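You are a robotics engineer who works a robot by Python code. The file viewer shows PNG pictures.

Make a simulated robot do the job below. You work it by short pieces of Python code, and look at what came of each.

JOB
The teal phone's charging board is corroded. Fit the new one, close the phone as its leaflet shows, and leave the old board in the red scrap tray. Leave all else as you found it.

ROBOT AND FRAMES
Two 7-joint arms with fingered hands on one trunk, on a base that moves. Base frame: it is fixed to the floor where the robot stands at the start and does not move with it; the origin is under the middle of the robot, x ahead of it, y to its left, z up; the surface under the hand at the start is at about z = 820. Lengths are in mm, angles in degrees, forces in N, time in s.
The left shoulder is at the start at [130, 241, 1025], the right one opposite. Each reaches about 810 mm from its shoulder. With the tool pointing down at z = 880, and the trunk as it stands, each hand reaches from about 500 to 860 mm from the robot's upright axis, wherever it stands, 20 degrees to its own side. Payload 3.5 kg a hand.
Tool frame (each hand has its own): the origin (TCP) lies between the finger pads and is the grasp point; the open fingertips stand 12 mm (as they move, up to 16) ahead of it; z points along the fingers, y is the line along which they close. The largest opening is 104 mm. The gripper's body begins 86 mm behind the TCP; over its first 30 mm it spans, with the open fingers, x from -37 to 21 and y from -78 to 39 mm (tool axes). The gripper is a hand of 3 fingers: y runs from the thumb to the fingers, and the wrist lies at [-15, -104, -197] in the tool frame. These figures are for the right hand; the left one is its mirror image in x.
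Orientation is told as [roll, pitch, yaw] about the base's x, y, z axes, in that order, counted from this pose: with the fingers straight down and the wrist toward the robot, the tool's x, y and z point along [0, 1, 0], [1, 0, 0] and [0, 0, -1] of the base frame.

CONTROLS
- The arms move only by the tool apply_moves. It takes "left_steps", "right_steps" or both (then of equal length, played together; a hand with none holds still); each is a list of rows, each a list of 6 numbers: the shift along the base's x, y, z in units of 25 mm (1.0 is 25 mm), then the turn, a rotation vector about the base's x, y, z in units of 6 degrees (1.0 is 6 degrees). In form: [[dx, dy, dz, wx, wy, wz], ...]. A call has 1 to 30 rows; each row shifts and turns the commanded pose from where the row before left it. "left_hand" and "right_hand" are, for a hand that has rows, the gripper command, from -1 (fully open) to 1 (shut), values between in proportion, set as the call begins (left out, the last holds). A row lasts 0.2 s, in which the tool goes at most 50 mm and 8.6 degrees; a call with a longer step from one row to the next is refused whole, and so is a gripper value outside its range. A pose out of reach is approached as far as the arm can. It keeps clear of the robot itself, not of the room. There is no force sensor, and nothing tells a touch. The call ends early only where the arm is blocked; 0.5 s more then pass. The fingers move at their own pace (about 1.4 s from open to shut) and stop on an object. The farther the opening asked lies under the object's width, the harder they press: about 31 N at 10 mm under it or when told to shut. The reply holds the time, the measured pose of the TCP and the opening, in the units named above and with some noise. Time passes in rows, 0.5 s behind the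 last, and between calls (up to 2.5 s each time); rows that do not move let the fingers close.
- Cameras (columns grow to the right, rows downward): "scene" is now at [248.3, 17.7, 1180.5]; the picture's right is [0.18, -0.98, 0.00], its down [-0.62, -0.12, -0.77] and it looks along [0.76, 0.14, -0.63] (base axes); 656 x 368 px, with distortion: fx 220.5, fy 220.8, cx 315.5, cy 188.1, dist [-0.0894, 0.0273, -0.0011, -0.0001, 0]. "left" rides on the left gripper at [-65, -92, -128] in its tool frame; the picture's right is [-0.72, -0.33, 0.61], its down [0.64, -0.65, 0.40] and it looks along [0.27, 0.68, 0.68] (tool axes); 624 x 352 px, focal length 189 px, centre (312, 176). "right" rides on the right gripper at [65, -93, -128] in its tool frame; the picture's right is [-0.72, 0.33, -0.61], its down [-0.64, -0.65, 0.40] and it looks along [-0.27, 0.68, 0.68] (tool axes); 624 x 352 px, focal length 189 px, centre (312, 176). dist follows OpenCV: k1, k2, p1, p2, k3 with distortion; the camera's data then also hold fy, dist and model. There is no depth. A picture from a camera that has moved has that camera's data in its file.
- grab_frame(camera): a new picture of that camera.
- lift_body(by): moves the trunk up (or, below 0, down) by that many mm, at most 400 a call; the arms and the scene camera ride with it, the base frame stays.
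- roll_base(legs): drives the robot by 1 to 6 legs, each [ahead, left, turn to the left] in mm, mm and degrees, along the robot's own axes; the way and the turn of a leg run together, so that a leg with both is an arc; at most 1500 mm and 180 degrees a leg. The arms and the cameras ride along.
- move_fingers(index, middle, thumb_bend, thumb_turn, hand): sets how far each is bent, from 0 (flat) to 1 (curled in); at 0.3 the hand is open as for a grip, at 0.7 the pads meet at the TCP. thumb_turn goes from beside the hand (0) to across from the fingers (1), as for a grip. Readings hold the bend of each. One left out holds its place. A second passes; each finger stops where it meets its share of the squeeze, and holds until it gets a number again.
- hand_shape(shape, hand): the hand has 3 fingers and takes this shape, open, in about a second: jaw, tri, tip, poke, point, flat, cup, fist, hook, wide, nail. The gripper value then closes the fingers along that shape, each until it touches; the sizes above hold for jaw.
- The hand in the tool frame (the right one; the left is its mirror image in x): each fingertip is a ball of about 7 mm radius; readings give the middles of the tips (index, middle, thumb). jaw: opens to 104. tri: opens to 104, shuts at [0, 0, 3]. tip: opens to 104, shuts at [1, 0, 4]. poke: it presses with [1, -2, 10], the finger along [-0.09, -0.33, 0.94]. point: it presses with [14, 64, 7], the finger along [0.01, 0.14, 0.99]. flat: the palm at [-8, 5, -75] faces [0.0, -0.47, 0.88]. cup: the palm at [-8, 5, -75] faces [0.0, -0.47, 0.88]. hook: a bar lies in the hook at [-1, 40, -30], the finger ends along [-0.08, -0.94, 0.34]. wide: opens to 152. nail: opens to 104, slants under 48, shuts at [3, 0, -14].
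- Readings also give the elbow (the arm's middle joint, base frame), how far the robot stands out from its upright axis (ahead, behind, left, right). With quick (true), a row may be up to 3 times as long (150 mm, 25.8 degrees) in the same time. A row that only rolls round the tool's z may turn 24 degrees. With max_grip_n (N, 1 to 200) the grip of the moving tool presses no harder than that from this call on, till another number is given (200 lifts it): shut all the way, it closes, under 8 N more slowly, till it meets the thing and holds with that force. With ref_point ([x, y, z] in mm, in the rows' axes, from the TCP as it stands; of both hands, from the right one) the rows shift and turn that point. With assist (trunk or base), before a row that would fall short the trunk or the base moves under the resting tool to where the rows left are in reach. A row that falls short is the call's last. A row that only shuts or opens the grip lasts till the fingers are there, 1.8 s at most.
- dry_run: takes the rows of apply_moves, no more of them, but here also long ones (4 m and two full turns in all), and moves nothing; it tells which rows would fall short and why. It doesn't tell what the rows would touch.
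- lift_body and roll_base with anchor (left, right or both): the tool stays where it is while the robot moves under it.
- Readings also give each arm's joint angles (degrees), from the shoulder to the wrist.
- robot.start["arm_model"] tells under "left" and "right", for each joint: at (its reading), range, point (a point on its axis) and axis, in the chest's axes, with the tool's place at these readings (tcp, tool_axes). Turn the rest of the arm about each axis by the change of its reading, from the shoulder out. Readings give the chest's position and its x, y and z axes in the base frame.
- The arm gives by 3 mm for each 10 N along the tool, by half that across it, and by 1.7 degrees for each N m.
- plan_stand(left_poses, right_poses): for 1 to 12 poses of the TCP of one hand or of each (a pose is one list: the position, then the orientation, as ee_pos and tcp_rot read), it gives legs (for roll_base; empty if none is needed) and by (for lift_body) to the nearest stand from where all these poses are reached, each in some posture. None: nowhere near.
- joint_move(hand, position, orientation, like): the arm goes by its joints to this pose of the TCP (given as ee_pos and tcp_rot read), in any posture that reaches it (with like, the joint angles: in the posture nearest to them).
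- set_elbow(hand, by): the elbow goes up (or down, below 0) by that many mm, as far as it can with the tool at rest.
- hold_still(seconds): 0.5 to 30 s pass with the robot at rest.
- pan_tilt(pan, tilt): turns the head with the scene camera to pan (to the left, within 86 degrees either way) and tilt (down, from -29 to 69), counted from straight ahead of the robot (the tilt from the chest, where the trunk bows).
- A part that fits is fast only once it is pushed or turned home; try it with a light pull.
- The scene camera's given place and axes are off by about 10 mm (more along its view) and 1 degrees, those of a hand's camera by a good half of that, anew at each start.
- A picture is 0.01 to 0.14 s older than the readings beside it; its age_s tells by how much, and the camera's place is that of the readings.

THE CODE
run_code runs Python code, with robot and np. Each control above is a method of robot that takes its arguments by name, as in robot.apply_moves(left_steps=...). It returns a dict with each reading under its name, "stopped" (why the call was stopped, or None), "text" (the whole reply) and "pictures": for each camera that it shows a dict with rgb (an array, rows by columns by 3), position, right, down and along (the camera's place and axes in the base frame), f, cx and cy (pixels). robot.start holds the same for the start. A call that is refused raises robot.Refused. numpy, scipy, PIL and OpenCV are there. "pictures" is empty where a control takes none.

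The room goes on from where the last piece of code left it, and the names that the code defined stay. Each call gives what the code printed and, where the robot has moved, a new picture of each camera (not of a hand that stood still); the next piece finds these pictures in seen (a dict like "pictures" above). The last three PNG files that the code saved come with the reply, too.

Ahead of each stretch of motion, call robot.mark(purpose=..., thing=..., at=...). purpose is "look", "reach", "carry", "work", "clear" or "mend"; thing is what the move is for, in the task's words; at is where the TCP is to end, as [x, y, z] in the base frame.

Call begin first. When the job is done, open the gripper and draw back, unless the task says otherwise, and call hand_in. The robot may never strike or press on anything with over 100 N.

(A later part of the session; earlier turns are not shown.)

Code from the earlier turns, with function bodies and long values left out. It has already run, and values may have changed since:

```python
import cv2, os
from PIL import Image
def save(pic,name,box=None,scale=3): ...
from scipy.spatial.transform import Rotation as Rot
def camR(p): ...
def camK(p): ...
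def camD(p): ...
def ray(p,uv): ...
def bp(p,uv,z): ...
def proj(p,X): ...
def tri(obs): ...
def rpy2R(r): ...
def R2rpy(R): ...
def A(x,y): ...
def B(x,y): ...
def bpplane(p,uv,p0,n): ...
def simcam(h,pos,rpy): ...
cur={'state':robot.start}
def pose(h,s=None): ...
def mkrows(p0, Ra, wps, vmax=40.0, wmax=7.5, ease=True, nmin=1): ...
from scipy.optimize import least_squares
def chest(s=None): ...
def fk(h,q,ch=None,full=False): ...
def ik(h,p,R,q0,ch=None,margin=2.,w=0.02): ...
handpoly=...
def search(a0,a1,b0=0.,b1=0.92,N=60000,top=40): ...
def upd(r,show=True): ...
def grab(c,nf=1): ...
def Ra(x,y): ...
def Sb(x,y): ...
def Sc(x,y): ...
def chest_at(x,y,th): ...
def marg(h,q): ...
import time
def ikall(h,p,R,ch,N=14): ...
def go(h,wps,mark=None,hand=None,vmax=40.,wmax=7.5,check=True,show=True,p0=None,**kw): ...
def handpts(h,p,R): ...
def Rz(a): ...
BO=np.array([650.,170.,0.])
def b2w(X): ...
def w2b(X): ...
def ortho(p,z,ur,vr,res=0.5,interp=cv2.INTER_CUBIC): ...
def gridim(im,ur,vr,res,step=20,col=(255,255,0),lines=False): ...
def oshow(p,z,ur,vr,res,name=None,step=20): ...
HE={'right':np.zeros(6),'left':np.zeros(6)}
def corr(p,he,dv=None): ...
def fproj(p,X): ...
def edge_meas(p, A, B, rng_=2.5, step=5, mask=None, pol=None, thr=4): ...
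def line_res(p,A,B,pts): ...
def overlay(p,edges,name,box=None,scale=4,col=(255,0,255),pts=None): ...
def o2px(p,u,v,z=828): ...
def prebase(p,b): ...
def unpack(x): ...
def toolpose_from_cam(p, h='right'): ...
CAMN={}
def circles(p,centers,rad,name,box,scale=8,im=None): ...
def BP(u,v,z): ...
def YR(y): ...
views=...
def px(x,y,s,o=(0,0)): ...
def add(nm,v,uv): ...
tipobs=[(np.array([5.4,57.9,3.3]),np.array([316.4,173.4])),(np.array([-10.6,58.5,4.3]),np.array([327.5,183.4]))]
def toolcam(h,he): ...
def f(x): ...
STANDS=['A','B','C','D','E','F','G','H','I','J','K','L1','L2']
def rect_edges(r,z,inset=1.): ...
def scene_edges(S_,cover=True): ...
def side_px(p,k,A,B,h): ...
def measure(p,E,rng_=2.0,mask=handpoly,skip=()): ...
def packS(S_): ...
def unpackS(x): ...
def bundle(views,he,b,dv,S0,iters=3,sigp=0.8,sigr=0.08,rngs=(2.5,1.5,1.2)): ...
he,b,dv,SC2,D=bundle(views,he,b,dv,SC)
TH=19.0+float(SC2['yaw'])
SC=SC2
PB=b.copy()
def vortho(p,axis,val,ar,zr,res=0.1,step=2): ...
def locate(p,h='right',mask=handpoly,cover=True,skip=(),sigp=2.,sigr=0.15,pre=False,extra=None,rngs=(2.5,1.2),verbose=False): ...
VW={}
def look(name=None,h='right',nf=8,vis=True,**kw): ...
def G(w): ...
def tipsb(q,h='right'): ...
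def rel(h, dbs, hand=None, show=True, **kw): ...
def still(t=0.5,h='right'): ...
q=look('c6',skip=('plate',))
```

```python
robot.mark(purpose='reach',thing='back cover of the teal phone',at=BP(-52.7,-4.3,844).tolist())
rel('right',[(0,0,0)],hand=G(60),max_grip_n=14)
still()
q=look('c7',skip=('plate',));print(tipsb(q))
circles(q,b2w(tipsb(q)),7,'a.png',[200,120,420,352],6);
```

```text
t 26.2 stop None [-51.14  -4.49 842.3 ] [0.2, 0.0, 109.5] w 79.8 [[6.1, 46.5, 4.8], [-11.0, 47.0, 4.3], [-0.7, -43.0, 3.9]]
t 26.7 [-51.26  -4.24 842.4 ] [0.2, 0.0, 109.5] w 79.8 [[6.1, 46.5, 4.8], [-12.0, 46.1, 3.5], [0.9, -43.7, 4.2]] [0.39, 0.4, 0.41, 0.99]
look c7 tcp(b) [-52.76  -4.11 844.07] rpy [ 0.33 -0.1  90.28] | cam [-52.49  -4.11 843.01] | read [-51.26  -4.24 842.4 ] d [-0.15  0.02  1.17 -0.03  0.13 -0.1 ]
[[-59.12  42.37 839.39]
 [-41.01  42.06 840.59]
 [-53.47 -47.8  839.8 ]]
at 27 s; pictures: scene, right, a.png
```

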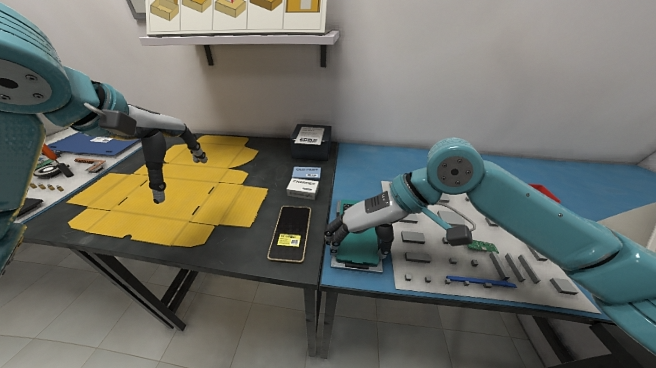

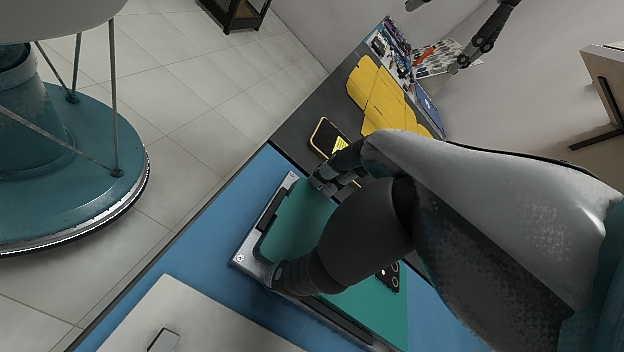

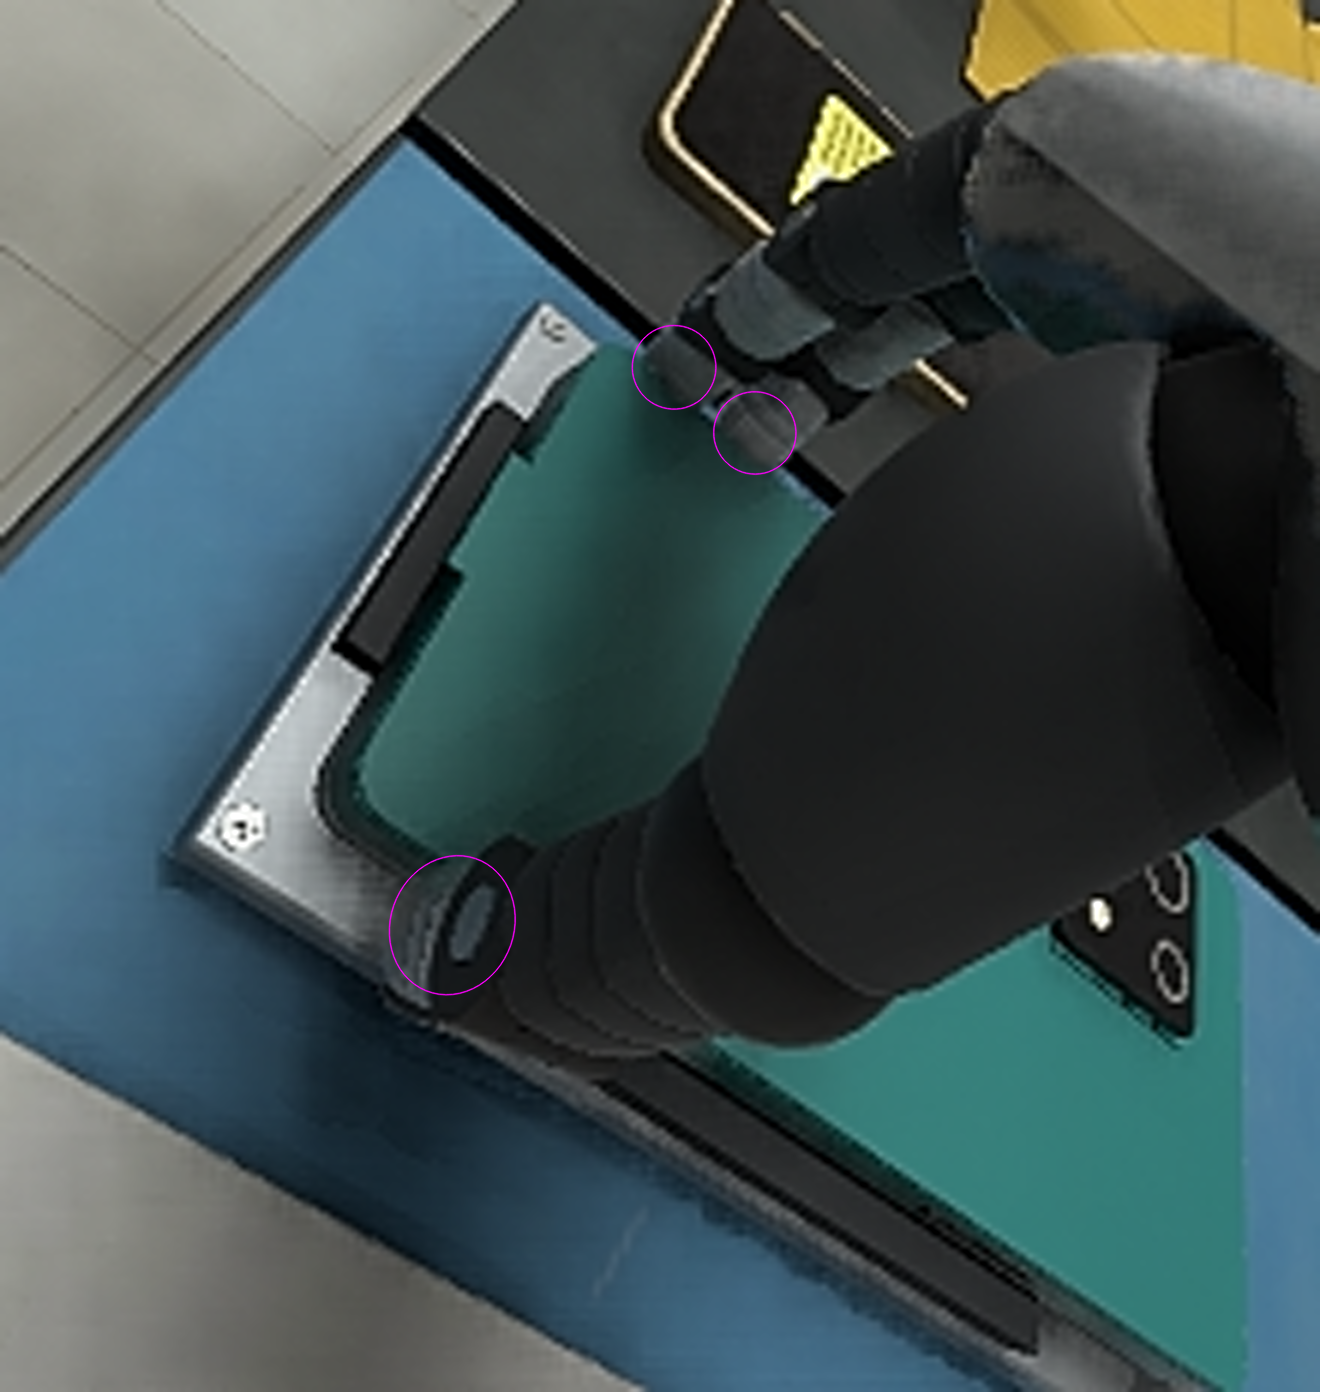

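```python
robot.mark(purpose='work',thing='back cover of the teal phone',at=BP(-52.7,-4.3,851).tolist())
rel('right',[(0,0,1.0)]*7,hand=G(60),max_grip_n=18)
still()
q=look('c8',skip=('plate',),cover=False,sigr=0.06);print(tipsb(q))
E=scene_edges(SC);overlay(q,[v for k,v in E.items() if k[0] in('cover','plate','mat')],'a.png',(200,120,420,352),6);
```

```text
t 28.6 stop None [-50.87  -5.22 849.7 ] [0.3, 0.0, 109.4] w 79.9 [[6.1, 46.5, 4.8], [-12.0, 46.1, 3.5], [0.3, -43.3, 3.9]]
t 29.2 [-50.96  -4.87 849.9 ] [0.3, 0.0, 109.4] w 79.9 [[6.1, 46.5, 4.8], [-12.0, 46.1, 3.5], [0.3, -43.3, 3.9]] [0.4, 0.4, 0.41, 0.99]
look c8 tcp(b) [-52.88  -3.98 852.16] rpy [ 0.21 -0.01 90.26] | cam [-50.93  -4.15 851.08] | read [-50.96  -4.87 849.9 ] d [-1.89 -0.47  1.08 -0.    0.    0.  ]
[[-59.21  42.5  847.39]
 [-41.1   42.18 848.62]
 [-53.   -47.28 848.25]]
at 29 s; pictures: scene, right, a.png
```

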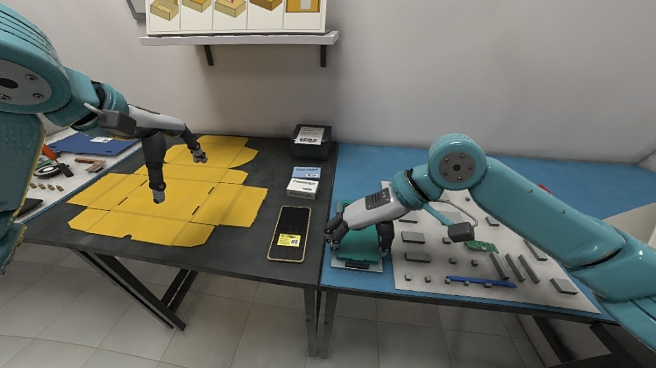

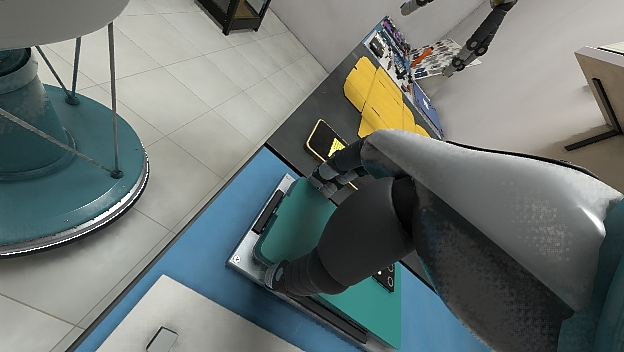

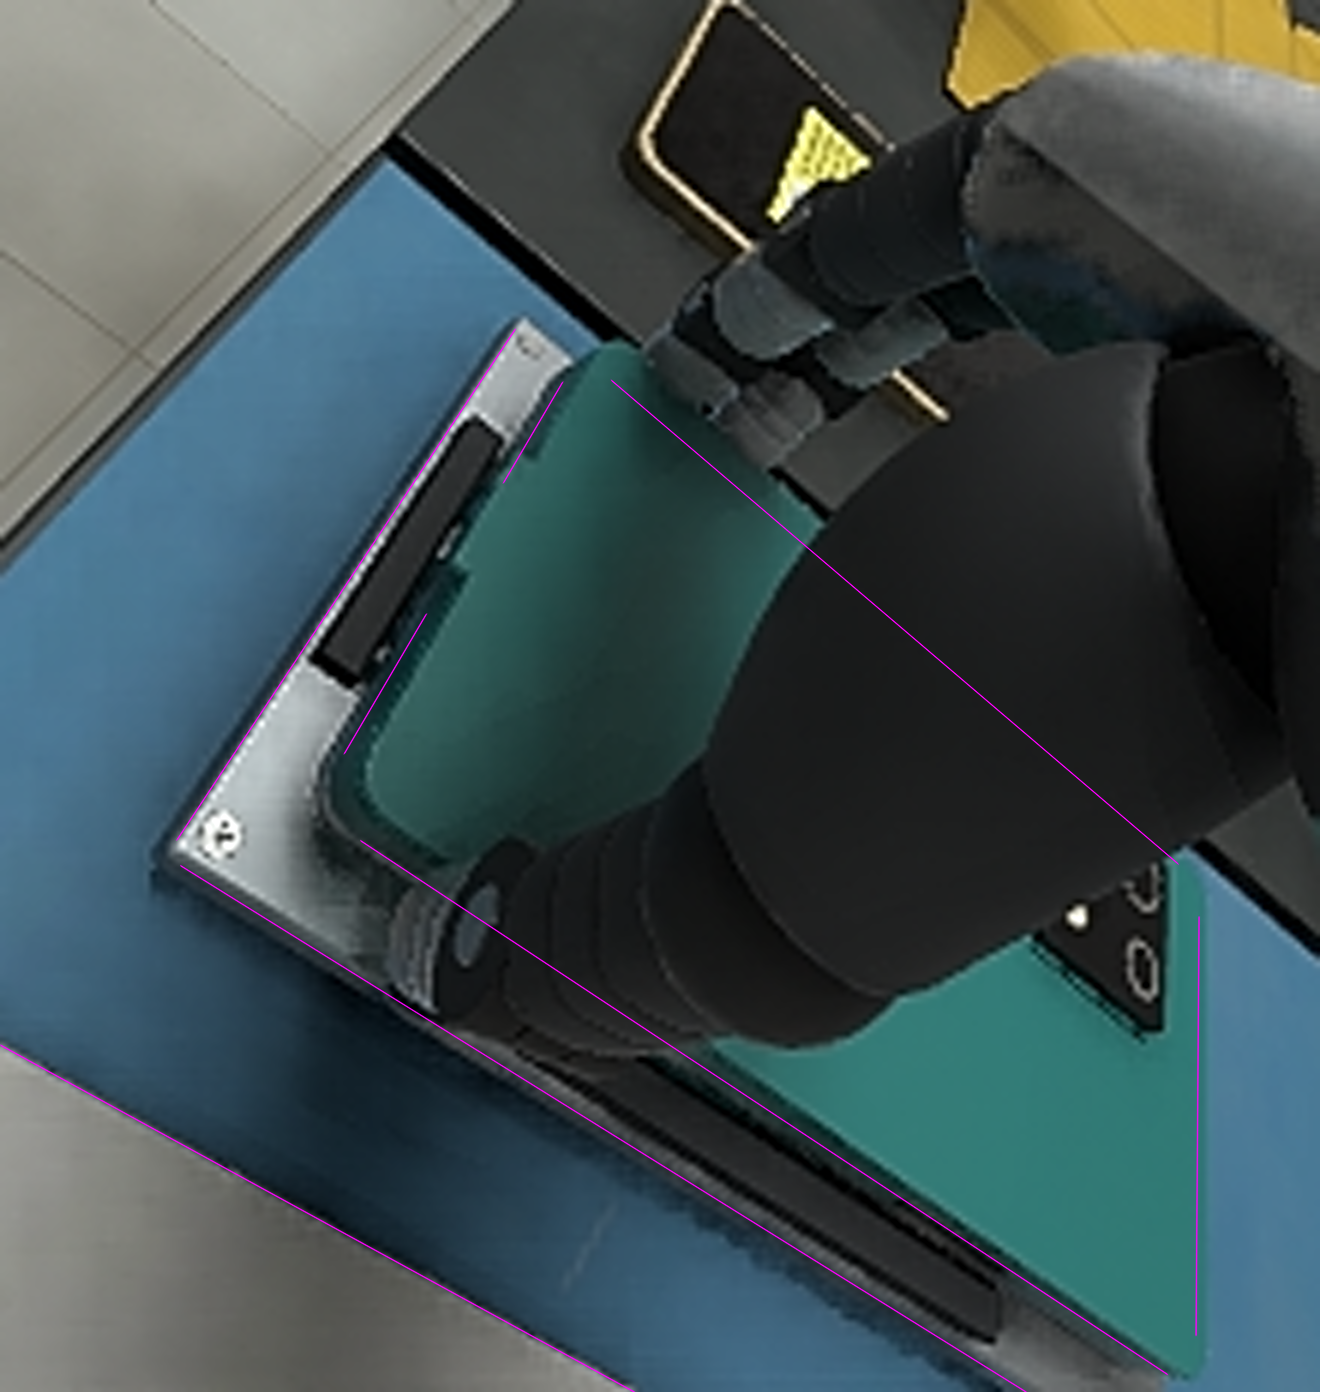

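```python
robot.mark(purpose='mend',thing='teal phone',at=BP(-52.7,-4.3,843).tolist())
rel('right',[(0,0,-2.0)]*4+[(0,0,-1.0)]*2)
still()
q=look('c9',skip=('plate',),cover=False,sigr=0.06);print(tipsb(q))
E=scene_edges(SC);overlay(q,[v for k,v in E.items() if k[0] in('cover','plate','mat')],'a.png',(200,120,420,352),6);
ims=[oshow(VW[v],z,(-125,115),(-85,75),0.3,step=10) for v,z in [('c2',834),('c4',834),('R6b',829.7)]]
Image.fromarray(np.hstack(ims)).save('b.png')
```

```text
t 30.6 stop None [-51.47  -5.43 841.6 ] [0.1, -0.1, 109.4] w 79.3 [[6.1, 46.5, 4.8], [-12.0, 46.1, 3.5], [0.3, -43.3, 3.9]]
t 31.1 [-51.72  -5.56 841.5 ] [0.1, -0.1, 109.4] w 79.4 [[6.1, 46.5, 4.8], [-11.6, 45.8, 4.9], [0.3, -43.3, 3.9]] [0.4, 0.4, 0.41, 0.99]
look c9 tcp(b) [-52.25  -4.54 841.61] rpy [ 0.06 -0.09 90.26] | cam [-52.33  -4.96 842.48] | read [-51.72  -5.56 841.5 ] d [-0.06  0.42 -0.87  0.    0.    0.  ]
[[-58.57  41.94 836.89]
 [-40.86  41.32 836.77]
 [-52.36 -47.83 837.64]]
at 31 s; pictures: scene, right, a.png, b.png
```

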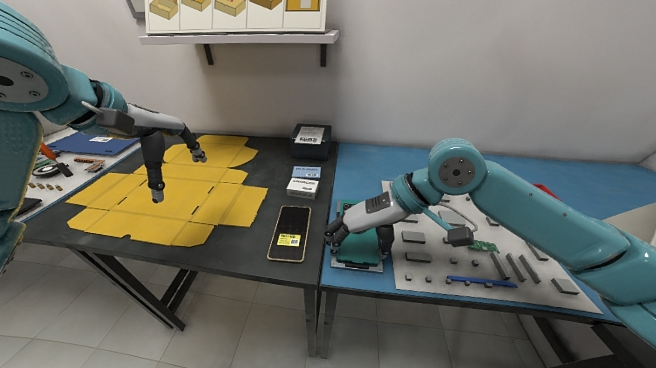

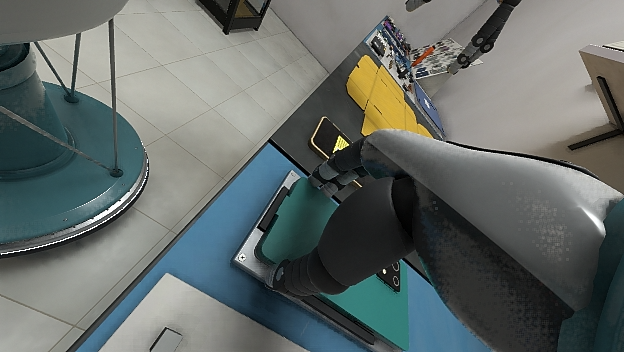

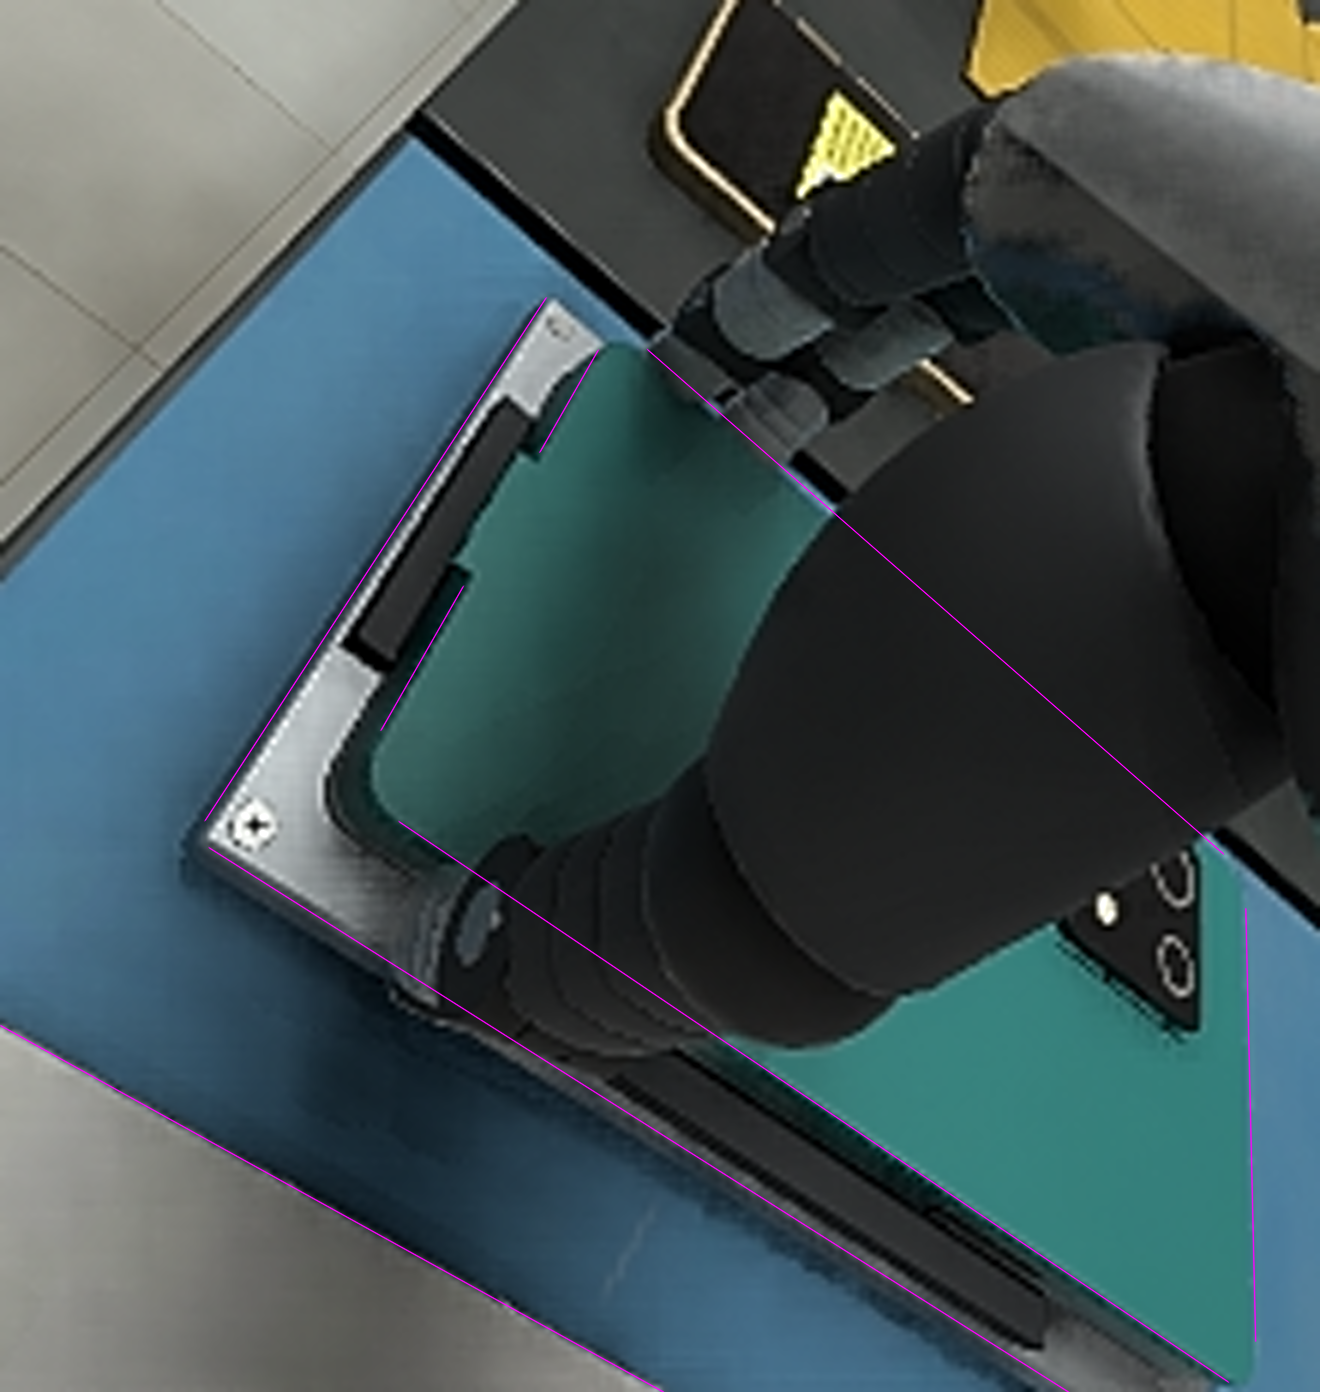

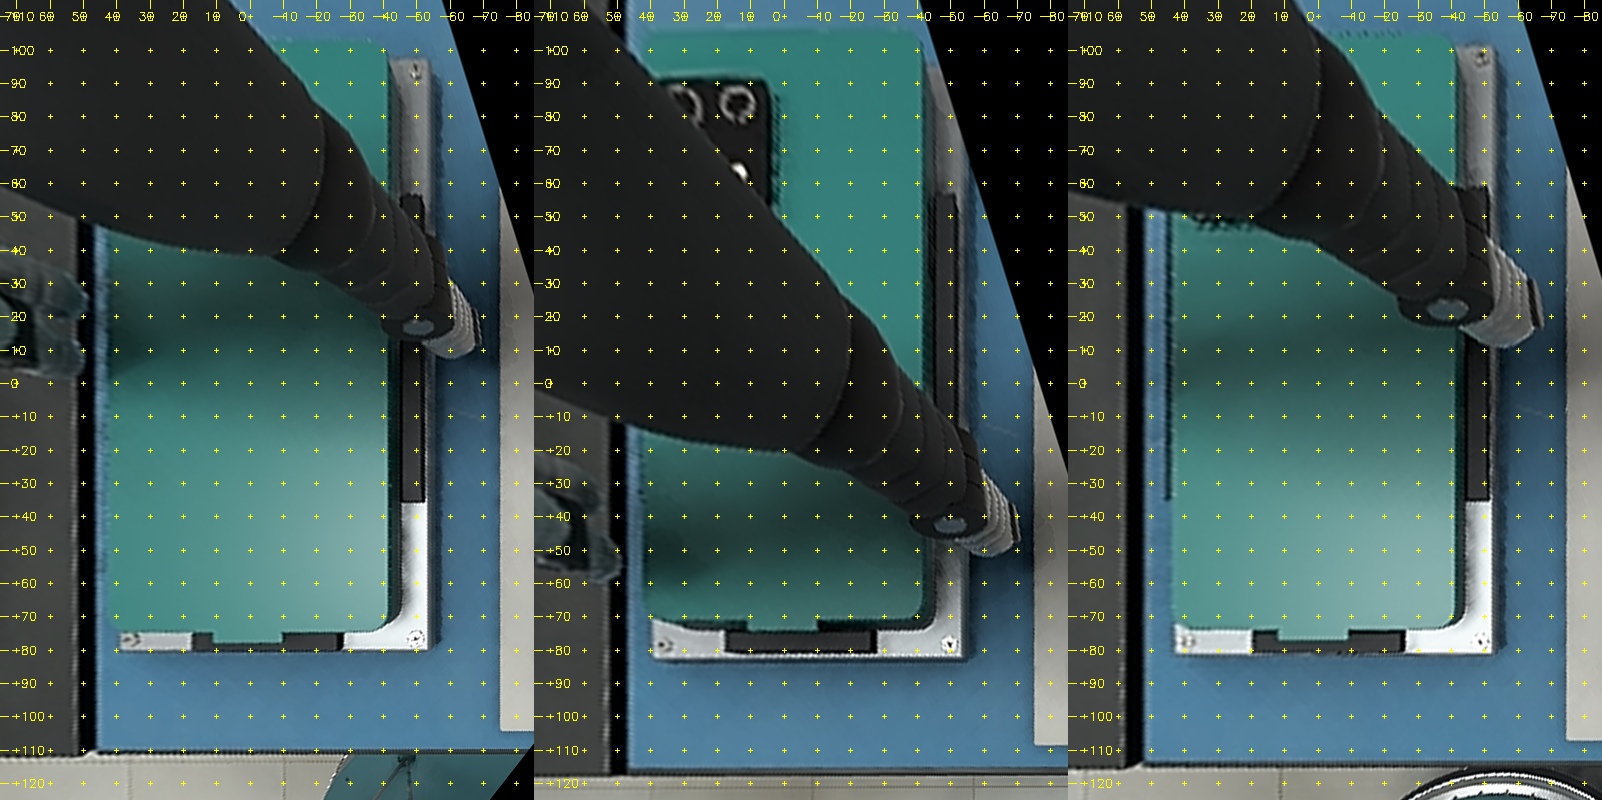

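```python
# line model: name -> dict(ax, c, z(group), segs, pol)
ZG=dict(mat=823.6,table=822.6,plate=829.7,stand=832.72,cover=842.04,table2=822.6)
LN={}
LUM=np.array([1,1,1.])/3
def addline(nm,ax,c,zg,segs,pol=None,out=0,side=0,minside=2.2,grp=None):
    LN[nm]=dict(ax=ax,c=float(c),zg=zg,segs=segs,pol=pol,out=out,side=side,minside=minside,grp=grp or nm.split('_')[0])
RED=np.array([1,0,0.]);BLU=np.array([0,0.3,0.7])
# pol: colour weights whose gradient is positive toward increasing c
addline('mat_l','u',-74.27,'mat',[(-106,205)],-RED);addline('mat_r','u',-411.27,'mat',[(-106,205)],RED)
addline('mat_n','v',-109.09,'mat',[(-408,-77)],RED);addline('mat_f','v',208.49,'mat',[(-408,-258)],-RED)
addline('tab_n','v',-118.6,'table',[(-400,48)],BLU);addline('tab_l','u',53.8,'table',[(-115,200)],-BLU)
addline('plate_r','u',-52.3,'plate',[(-79,-39),(64,100)],LUM);addline('plate_n','v',-81.3,'plate',[(-50,-31),(23,41)],RED)
addline('cover_r','u',-43.99,'cover',[(-65,87)]);addline('cover_f','v',94.22,'cover',[(-37,28)]);addline('cover_n','v',-73.08,'cover',[(-37,-16.5),(7,28)])
addline('cover_l','u',35.0,'cover',[(-65,-45),(68,87)])
for s in STANDS:
    u0,u1,v0,v1=SC[s]
    addline(s+'_n','v',u0,'stand',[(v0+1,v1-1)],None,-1,9.2)
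    if s!='A': addline(s+'_f','v',u1,'stand',[(v0+1,v1-1)],None,1,9.2)
    addline(s+'_r','u',v0,'stand',[(u0+1,min(u1-1,190))],None,-1,9.2);addline(s+'_l','u',v1,'stand',[(u0+1,min(u1-1,190))],None,1,9.2)
def lpt(L,a,c=None,z=None):
    c=L['c'] if c is None else c;z=ZG[L['zg']] if z is None else z
    return b2w([a,c,z] if L['ax']=='u' else [c,a,z])
def mlines(p,rng_=2.0,mask=handpoly,skip=(),only=None,masks=(),LNs=None):
    LNs=LNs or LN
    if p['rgb'].dtype!=np.float32: p['rgb']=np.asarray(p['rgb'],np.float32)
    M={};cb=w2b(p['position'])
    for nm,L in LNs.items():
        if nm in skip or L['grp'] in skip: continue
        if only is not None and L['grp'] not in only and nm not in only: continue
        out=[]
        for a0,a1 in L['segs']:
            k=int(np.ceil((a1-a0)/40));aa=np.linspace(a0,a1,k+1)
            for s0,s1 in zip(aa[:-1],aa[1:]):
                A,B=lpt(L,s0),lpt(L,s1)
                if ((np.array([A,B])-p['position'])@camR(p))[:,2].min()<20: continue
                Mid=(A+B)/2;ab=fproj(p,np.array([A,B]))
                if ab[:,0].max()<0 or ab[:,0].min()>624 or ab[:,1].max()<0 or ab[:,1].min()>352: continue
                if L['side'] and L['out']*(cb[1 if L['ax']=='u' else 0]-L['c'])>0:
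                    sp=abs(line_res(p,A,B,fproj(p,(Mid-[0,0,L['side']])[None]))[0])
                    if 0.25<sp<L['minside']: continue
                pol=None
                if L['pol'] is not None:
                    pol=L['pol']*np.sign(line_res(p,A,B,fproj(p,lpt(L,(s0+s1)/2,L['c']+1)[None]))[0])
                m=edge_meas(p,A,B,rng_,mask=mask,pol=pol,thr=5)
                for mk in masks:
                    m=np.array([x for x in m if cv2.pointPolygonTest(mk,(float(x[0]),float(x[1])),True)<-2]).reshape(-1,2)
                if len(m): out.append(m)
        if out: M[nm]=np.vstack(out)
    return M
def lres(p,L,m,c=None,z=None):
    A,B=lpt(L,0,c,z),lpt(L,100,c,z);R=np.array([p['right'],p['down'],p['along']])
    n_=R@np.cross(A-p['position'],B-p['position']);n_=n_/np.hypot(n_[0],n_[1])
    return (m[:,0]-p['cx'])*n_[0]+(m[:,1]-p['cy'])*n_[1]+p['f']*n_[2]
def rob(e_,n,s=0.2): e_=e_/s;return np.sign(e_)*np.sqrt(np.log1p(e_**2))*min(1,np.sqrt(5/n))
def bundle2(vs,iters=2,rngs=(2.0,1.3),h='right',freehe=True,sigp=0.8,sigr=0.06):
    vn=list(vs);nv=len(vn);ln=list(LN);zn=list(ZG)
    x=np.concatenate([HE[h],PB,np.concatenate([vs[v]['d'] for v in vn]),[LN[k]['c'] for k in ln],[ZG[k] for k in zn]]);x0=x.copy();o1=9+6*nv;o2=o1+len(ln)
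    def cam(x,j):
        V=vs[vn[j]];p=corr(V['p'],x[:6],x[9+6*j:15+6*j]);return prebase(p,x[6:9]) if V.get('pre') else p
    for it in range(iters):
        Ms=[mlines(cam(x,j),rngs[it],vs[v].get('mask',handpoly),vs[v].get('skip',())) for j,v in enumerate(vn)]
        rowsj=[]
        def f(x,det=False):
            dv=x[9:o1].reshape(-1,6)
            r=[x[:3]/np.array([6,6,12]),x[3:6]/0.8,x[6:8]/1.5,x[8:9]/0.15,(dv[:,:3]/sigp).ravel(),(dv[:,3:]/sigr).ravel(),(x[o1:]-x0[o1:])/3]
            tc=toolcam(h,x[:6])
            for a,uv in tipobs: r.append((fproj(tc,a[None])[0]-uv)/1.5)
            D={}
            for j in range(nv):
                p=cam(x,j)
                for k,m in Ms[j].items():
                    e_=lres(p,LN[k],m,x[o1+ln.index(k)],x[o2+zn.index(LN[k]['zg'])]);D[vn[j],k]=e_;r.append(rob(e_,len(m)))
            return D if det else np.concatenate(r)
        sol=least_squares(f,x,max_nfev=8);x=sol.x
        for i,k in enumerate(ln): LN[k]['c']=float(x[o1+i])
        for i,k in enumerate(zn): ZG[k]=float(x[o2+i])
    D=f(x,True);allr=np.concatenate(list(D.values()))
    print('n',len(allr),'mad',np.median(np.abs(allr)).round(3),'he',x[:6],'sd',np.sqrt(np.diag(np.linalg.inv(sol.jac.T@sol.jac)))[:6])
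    for j,v in enumerate(vn): vs[v]['d']=x[9+6*j:15+6*j];print(v,vs[v]['d'])
    print([(k,round(float(np.median(v)),2),len(v)) for k,v in D.items() if abs(np.median(v))>0.3 and len(v)>2])
    return x[:6],x[6:9]
VS={v:dict(p=views[v]['p'],pre=views[v]['pre'],d=dv[j].copy()) for j,v in enumerate(views)}
for v in ['c1','c2','c4','c5','c6']: VS[v]=dict(p=VW[v]['raw'],d=VW[v]['d'].copy())
for V in VS.values(): V['p']['rgb']=np.asarray(V['p']['rgb'],np.float32)
t0=time.time();he,b=bundle2(VS);print(time.time()-t0,b,ZG);print({k:round(L['c'],2) for k,L in LN.items() if L['zg']!='stand'})
```

```text
n 2312 mad 0.087 he [ 6.42 -3.38 11.66  0.45 -0.1   0.33] sd [0.58 0.49 0.68 0.03 0.04 0.03]
R0 [ 0.22  0.2  -0.14 -0.03 -0.02  0.  ]
R2 [-0.24  0.01 -0.1   0.06  0.04  0.02]
R3 [-0.04 -0.22  0.73 -0.02  0.06 -0.02]
R4 [ 0.06 -0.04  0.08  0.02  0.    0.04]
R5 [ 0.77  0.04 -1.09  0.01 -0.04 -0.03]
R6 [ 0.59  0.25  0.39 -0.01  0.01  0.02]
c1 [ 0.01  0.03  0.56  0.06 -0.04  0.04]
c2 [-1.29 -0.82 -0.42  0.01  0.04 -0.04]
c4 [-0.45  0.64  0.41 -0.02  0.03 -0.01]
c5 [ 0.41 -0.66 -0.99 -0.01 -0.02  0.03]
c6 [ 0.01  0.05  0.55  0.02 -0.   -0.01]
[(('R0', 'tab_n'), 0.88, 58), (('R0', 'plate_r'), 0.33, 6), (('R2', 'tab_l'), 0.7, 10), (('R2', 'B_l'), -1.28, 3), (('R4', 'tab_n'), -0.91, 47), (('R5', 'plate_r'), 0.32, 9), (('R6', 'tab_n'), -0.82, 37), (('c2', 'cover_l'), -1.08, 4), (('c4', 'L1_f'), -0.5, 3)]
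133.20859003067017 [-0.23 -0.05 -0.09] {'mat': 823.8705946287452, 'table': 823.1225933279785, 'plate': 828.3056398742555, 'stand': 833.206242310836, 'cover': 842.4454974807572, 'table2': 822.6}
{'mat_l': -74.26, 'mat_r': -411.18, 'mat_n': -108.87, 'mat_f': 209.03, 'tab_n': -117.91, 'tab_l': 57.33, 'plate_r': -51.76, 'plate_n': -81.31, 'cover_r': -43.97, 'cover_f': 94.13, 'cover_n': -73.14, 'cover_l': 35.42}
at 31 s; pictures: none, as the robot has not moved
```

```python
HE['right']=he.copy();PB=b.copy()
def locate(p,h='right',mask=None,skip=(),only=None,sigp=1.2,sigr=0.06,rngs=(2.5,1.3),verbose=False,masks=(),d0=None):
    d=np.zeros(6) if d0 is None else np.array(d0)
    if mask is None: mask=MASK[h]
    p['rgb']=np.asarray(p['rgb'],np.float32)
    for rg_ in rngs:
        M=mlines(corr(p,HE[h],d),rg_,mask,tuple(skip)+tuple(GSKIP),only,masks)
        def f(d):
            q=corr(p,HE[h],d);return np.concatenate([d[:3]/sigp,d[3:]/sigr]+[rob(lres(q,LN[k],m),len(m)) for k,m in M.items()])
        sol=least_squares(f,d,max_nfev=15);d=sol.x
    q=corr(p,HE[h],d);tc=toolcam(h,HE[h]);Rt=camR(q)@camR(tc).T;q['tcp']=q['position']-Rt@tc['position'];q['Rt']=Rt;q['d']=d
    C=np.linalg.inv(sol.jac.T@sol.jac)[:3,:3];q['sd']=np.sqrt(np.diag(Rz(-TH)@C@Rz(TH)))
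    if verbose: print({k:(round(float(np.median(lres(q,LN[k],m))),2),len(m)) for k,m in M.items()},'sd',q['sd'])
    return q
MASK={'right':handpoly,'left':(handpoly*[-1,1]+[624,0]).astype(np.float32)}
GSKIP=['cover_l']
def ledges(only=None,skip=()):
    out=[]
    for nm,L in LN.items():
        if nm in skip or L['grp'] in skip or (only is not None and L['grp'] not in only): continue
        for a0,a1 in L['segs']:
            aa=np.linspace(a0,a1,int(np.ceil((a1-a0)/40))+1)
            out+=[(lpt(L,s0),lpt(L,s1)) for s0,s1 in zip(aa[:-1],aa[1:])]
    return out
for v in ['c6','c7','c8','c9']:
    for sk in [('cover',),('cover','tab'),()]:
        q=locate(VW[v]['raw'],skip=sk,verbose=(sk==('cover',)));print(v,sk,w2b(q['tcp']),q['sd'])
q=locate(VW['c9']['raw'],skip=('cover',))
overlay(q,ledges(),'a.png',(60,120,420,352),4);
```

```text
{'mat_l': (0.02, 25), 'mat_n': (-0.1, 18), 'tab_n': (0.03, 51), 'tab_l': (0.1, 13), 'plate_r': (-0.04, 6), 'plate_n': (0.08, 7), 'L1_n': (0.06, 4), 'L1_f': (-0.77, 1)} sd [0.13 0.14 0.2 ]
c6 ('cover',) [-52.3   -4.24 843.61] [0.13 0.14 0.2 ]
c6 ('cover', 'tab') [-52.24  -4.17 843.16] [0.15 0.17 0.3 ]
c6 () [-52.3   -4.24 843.81] [0.1  0.13 0.16]
{'mat_l': (0.03, 24), 'mat_n': (-0.09, 18), 'tab_n': (0.03, 52), 'tab_l': (0.11, 13), 'plate_r': (-0.07, 7), 'plate_n': (0.08, 7), 'L1_n': (0.08, 4), 'L1_f': (-0.71, 1)} sd [0.13 0.14 0.2 ]
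c7 ('cover',) [-52.44  -4.03 843.41] [0.13 0.14 0.2 ]
c7 ('cover', 'tab') [-52.38  -3.97 842.97] [0.15 0.17 0.3 ]
c7 () [-52.4   -4.06 843.61] [0.1  0.13 0.17]
{'mat_l': (0.04, 24), 'mat_n': (-0.07, 18), 'tab_n': (0.04, 50), 'tab_l': (0.02, 14), 'plate_r': (-0.08, 8), 'plate_n': (0.07, 7), 'L1_n': (0.07, 3), 'L1_f': (-0.63, 2)} sd [0.14 0.15 0.21]
c8 ('cover',) [-52.15  -3.83 850.03] [0.14 0.15 0.21]
c8 ('cover', 'tab') [-52.13  -3.8  849.77] [0.16 0.17 0.34]
c8 () [-52.09  -3.88 850.24] [0.11 0.14 0.17]
{'mat_l': (0.02, 24), 'mat_n': (-0.11, 18), 'tab_n': (-0.0, 52), 'tab_l': (0.18, 13), 'plate_r': (-0.06, 7), 'plate_n': (0.1, 7), 'L1_n': (0.07, 4), 'L1_f': (0.45, 1)} sd [0.13 0.14 0.21]
c9 ('cover',) [-53.05  -4.59 842.39] [0.13 0.14 0.21]
c9 ('cover', 'tab') [-52.95  -4.52 841.77] [0.15 0.17 0.3 ]
c9 () [-52.95  -4.66 842.6 ] [0.1  0.13 0.17]
at 31 s; pictures: a.png
```

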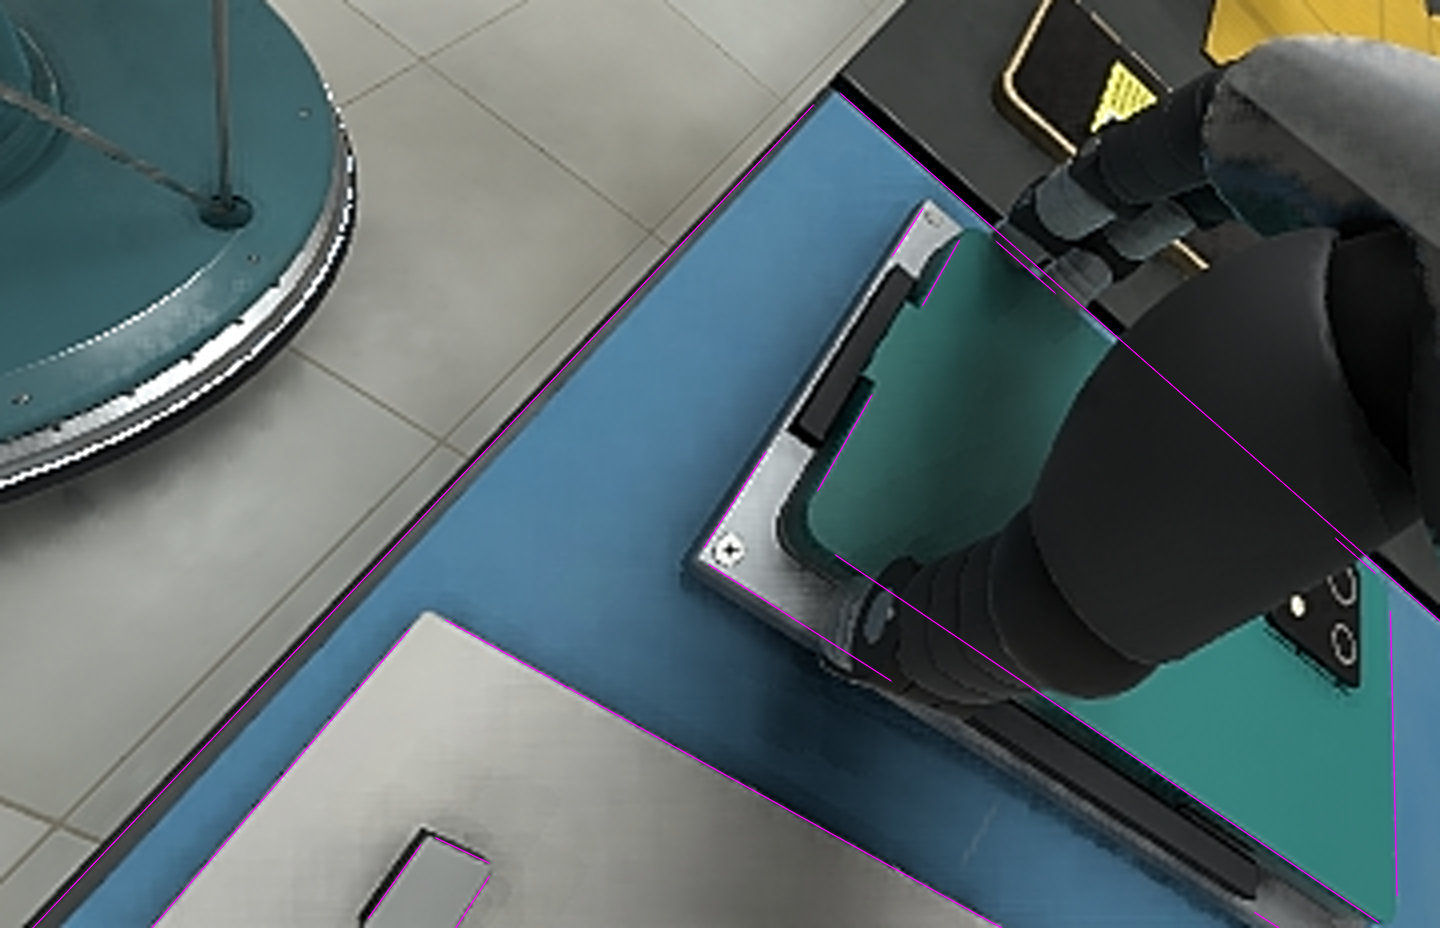

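```python
def fitline(nm,vlist,freez=False,rngs=(3,1.5)):
    L=LN[nm]
    for rg_ in rngs:
        Ms=[(q,mlines(q,rg_,MASK[q.get('h','right')],only=(nm,)).get(nm)) for q in vlist];Ms=[(q,m) for q,m in Ms if m is not None]
        def f(x): return np.concatenate([rob(lres(q,L,m,x[0],x[1] if freez else None),len(m)) for q,m in Ms]+[[(x[1]-ZG[L['zg']])/5]])
        s=least_squares(f,[L['c'],ZG[L['zg']]]);L['c']=float(s.x[0])
        if freez: ZG[L['zg']]=float(s.x[1])
    print(nm,s.x,[round(float(np.median(lres(q,L,m))),2) for q,m in Ms])
good=[locate(VS[v]['p'],skip=('tab',)) for v in ['R4','R5','R6','c1','c2','c4','c6']]
LN['tab_n']['pol']=np.array([-0.7,0,0.7]);LN['tab_n']['c']=-116.5;fitline('tab_n',good,True)
LN['tab_l']['zg']='table2';ZG['table2']=823.1;fitline('tab_l',good,True)
def coverz(q):
    M=mlines(q,4,only=('cover_n','cover_f','cover_r'));o={}
    for k,m in M.items():
        s=least_squares(lambda x:rob(lres(q,LN[k],m,None,x[0]),len(m),0.5),[ZG['cover']]);o[k]=round(float(s.x[0]),2)
    return o
for v in ['c6','c7','c9']:
    q=locate(VW[v]['raw'],skip=('cover',));print(v,w2b(q['tcp']),coverz(q))
robot.mark(purpose='work',thing='teal phone',at=BP(-52.7,-4.3,845.5).tolist())
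rel('right',[(0,0,1.7)]*3)
q=look('c10',skip=('cover',));print(coverz(q))
```

```text
tab_n [-116.11  820.86] [-0.07, 0.02, 0.0, 0.03, -0.05, 0.06, -0.01]
tab_l [ 58.56 821.72] [0.01, -0.15, 0.08, 0.05, 0.13, -0.15, -0.06]
c6 [-52.26  -4.23 843.52] {'cover_r': 841.82, 'cover_f': 842.15, 'cover_n': 841.84}
c7 [-52.4   -4.02 843.31] {'cover_r': 842.33, 'cover_f': 842.06, 'cover_n': 841.18}
c9 [-53.    -4.61 842.39] {'cover_r': 842.6, 'cover_f': 842.23, 'cover_n': 841.27}
t 32.1 stop None [-50.65  -5.83 845.1 ] [0.2, 0.0, 109.5] w 79.4 [[6.1, 46.5, 4.8], [-11.6, 45.8, 4.9], [0.3, -43.3, 3.9]]
look c10 tcp(b) [-52.78  -4.37 844.89] rpy [ 0.21 -0.06 90.32] | cam [-52.96  -4.21 845.51] | read [-50.65  -5.83 845.1 ] d [ 0.19 -0.14 -0.67  0.03 -0.   -0.01]
{'cover_r': 842.86, 'cover_f': 842.04, 'cover_n': 843.32}
at 32 s; pictures: scene
```

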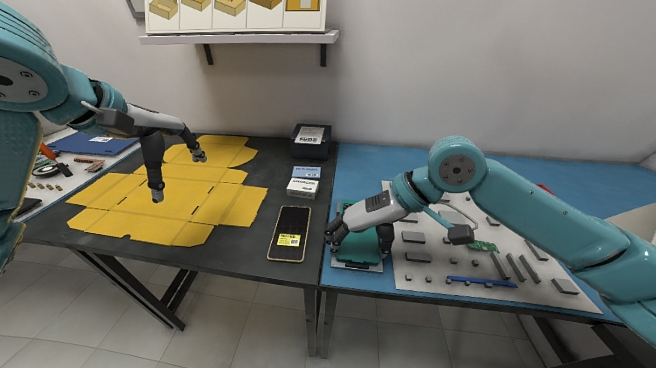

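```python
def BR(yaw,tu=0.,tv=0.):
    # tool orientation: bench yaw, then tilt so the fingers point toward +u (tu) and +v (tv)
    Rb=Rot.from_rotvec(np.radians([tv,0,0])).as_matrix()@Rot.from_rotvec(np.radians([0,-tu,0])).as_matrix()
    return Rz(TH)@Rb@Rz(-TH)@YR(yaw)
for yaw,tu,tv in [(-90,30,0),(-75,30,-10),(-60,30,-10),(-90,30,-15)]:
    RL=BR(yaw,tu,tv);fd=Rz(-TH)@RL@np.array([0.09,-0.33,0.94])
    tcp=BP(-80.3,25.5,837.3)-RL@np.array([-1.6,0.3,3.4])
    q_,er=ik('left',tcp,RL,cur['state']['left_joint angles'])
    _,_,jp=fk('left',q_,full=True)
    print(yaw,tu,tv,fd,q_.round(),round(er,1),'elbow',w2b(jp[3]).round(),'wrist',w2b(jp[6]).round(),'cam',w2b(tcp+RL@CAMN['left']['p']).round())
    p,R=pose('left');print(robot.dry_run(left_steps=mkrows(p,R,[(tcp+b2w([-15,5,25])-BO,RL)]))['text'][:200])
```

```text
-90 30 0 [ 0.55  0.33 -0.77] [ 76.  27. -61. 133.  48. -82.  -7.] 0.0 elbow [-158.  380.  893.] wrist [-144.   97.  981.] cam [-201.  118.  919.]
every row is in reach
left fingertips at the last pose, as now bent (base frame): [[565.0, 112.0, 861.0], [580.0, 116.0, 868.0], [531.0, 224.0, 865.0]]
-75 30 -10 [ 0.47  0.2  -0.86] [ 66.  33. -59. 140.  31. -72.  10.] 0.0 elbow [-194.  410.  861.] wrist [-161.  121.  957.] cam [-220.  110.  895.]
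left hand would fall short: row 6, 7, 8, 9, 10, 11 (row 6: joint 4 at its end (1 is at the shoulder); short by 29.0 mm and 7.0 degrees; the last pose is in reach with the trunk moved by 50.0 mm; with 
-60 30 -10 [ 0.39  0.18 -0.9 ] [ 63.  30. -62. 142.  17. -77.  25.] 4.8 elbow [-199.  396.  845.] wrist [-173.  114.  948.] cam [-234.   84.  891.]
left hand would fall short: row 4, 5, 6, 7, 8, 9, 10 (row 4: joint 4 at its end (1 is at the shoulder); short by 6.0 mm and 1.0 degrees; the last pose is in reach with the trunk moved by 50.0 mm; with
-90 30 -15 [ 0.55  0.12 -0.83] [ 65.  35. -55. 137.  45. -64.  -9.] 0.0 elbow [-201.  423.  863.] wrist [-144.  132.  958.] cam [-201.  136.  893.]
left hand would fall short: row 6, 7, 8, 9 (row 6: joint 4 at its end (1 is at the shoulder); short by 7.0 mm and 2.0 degrees; another posture of the arm reaches the last pose; with assist the robot l
at 32 s; pictures: scene
```

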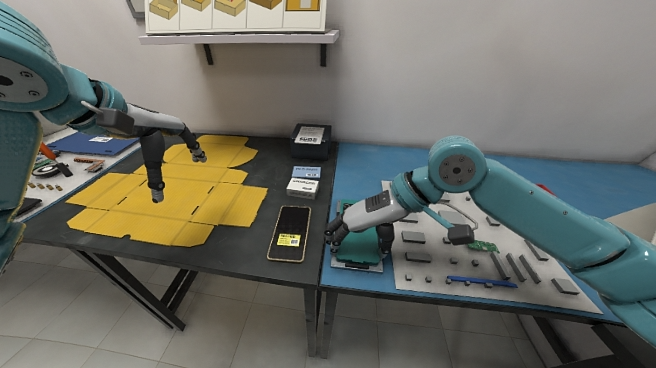

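```python
RL=BR(-90,30,0)
Ltip=np.array([-1.6,0.3,3.4])
pre=BP(-98,26,850)-RL@Ltip
robot.mark(purpose='reach',thing='frame of the teal phone',at=pre.tolist())
rel('right',[(0,0,-2.0)])
r=upd(robot.hand_shape(shape='poke',hand='left'),False);print(cur['state']['left_fingertips'],cur['state']['left_bend'])
pl=grab('left');p,R=toolpose_from_cam(pl,'left')
rows=mkrows(p,R,[(BP(-115,120,915),BR(-70,20,0)),(pre,RL)],vmax=35)
d=robot.dry_run(left_steps=rows);print(d['text'])
if 'every row is in reach' in d['text']:
    r=upd(robot.apply_moves(left_steps=rows));print(cur['state']['left_elbow'],w2b(cur['state']['left_elbow']),cur['state']['left_fingertips'])
q=look('c11',skip=('cover','tab_n','mat_n','plate_n'));print(coverz(q))
ql=look('l1',h='left',vis=False);print(tipsb(ql,'left'))
circles(q,b2w(tipsb(ql,'left')),7,'a.png',[140,60,420,352],5);
```

```text
t 32.6 stop None [-51.12  -5.34 844.4 ] [0.2, 0.0, 109.5] w 79.4 [[6.1, 46.5, 4.8], [-11.6, 45.8, 4.9], [0.3, -43.3, 3.9]]
[[-1.3, 4.2, 4.4], [9.1, -3.6, -42.3], [-11.0, 2.0, -38.7]] [0.7, 0.9, 1.0, 0.93]
left hand would fall short: row 7, 8, 9 (row 7: joint 4 at its end (1 is at the shoulder); short by 9.0 mm and 3.0 degrees; another posture of the arm reaches the last pose; with assist the robot looks for a place from which the rows are in reach)
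left fingertips at the last pose, as now bent (base frame): [[549.0, 159.0, 849.0], [534.0, 161.0, 894.0], [521.0, 151.0, 881.0]]
look c11 tcp(b) [-52.73  -3.68 843.75] rpy [ 0.17 -0.13 90.21] | cam [-52.28  -4.4  844.6 ] | read [-51.06  -5.47 844.1 ] d [-0.63  0.5  -0.87  0.01  0.01  0.  ]
{'cover_r': 843.09, 'cover_f': 842.1, 'cover_n': 841.58}
look l1 tcp(b) [-34.77 320.51 975.95] rpy [-0.07  0.04 -2.28] | cam [-34.77 320.51 975.95] | read [-35.18 320.84 975.3 ] d [0. 0. 0. 0. 0. 0.]
[[ -30.63  319.04  971.55]
 [ -37.97  329.8  1018.24]
 [ -33.18  309.49 1014.66]]
at 34 s; pictures: scene, right, left, a.png
```

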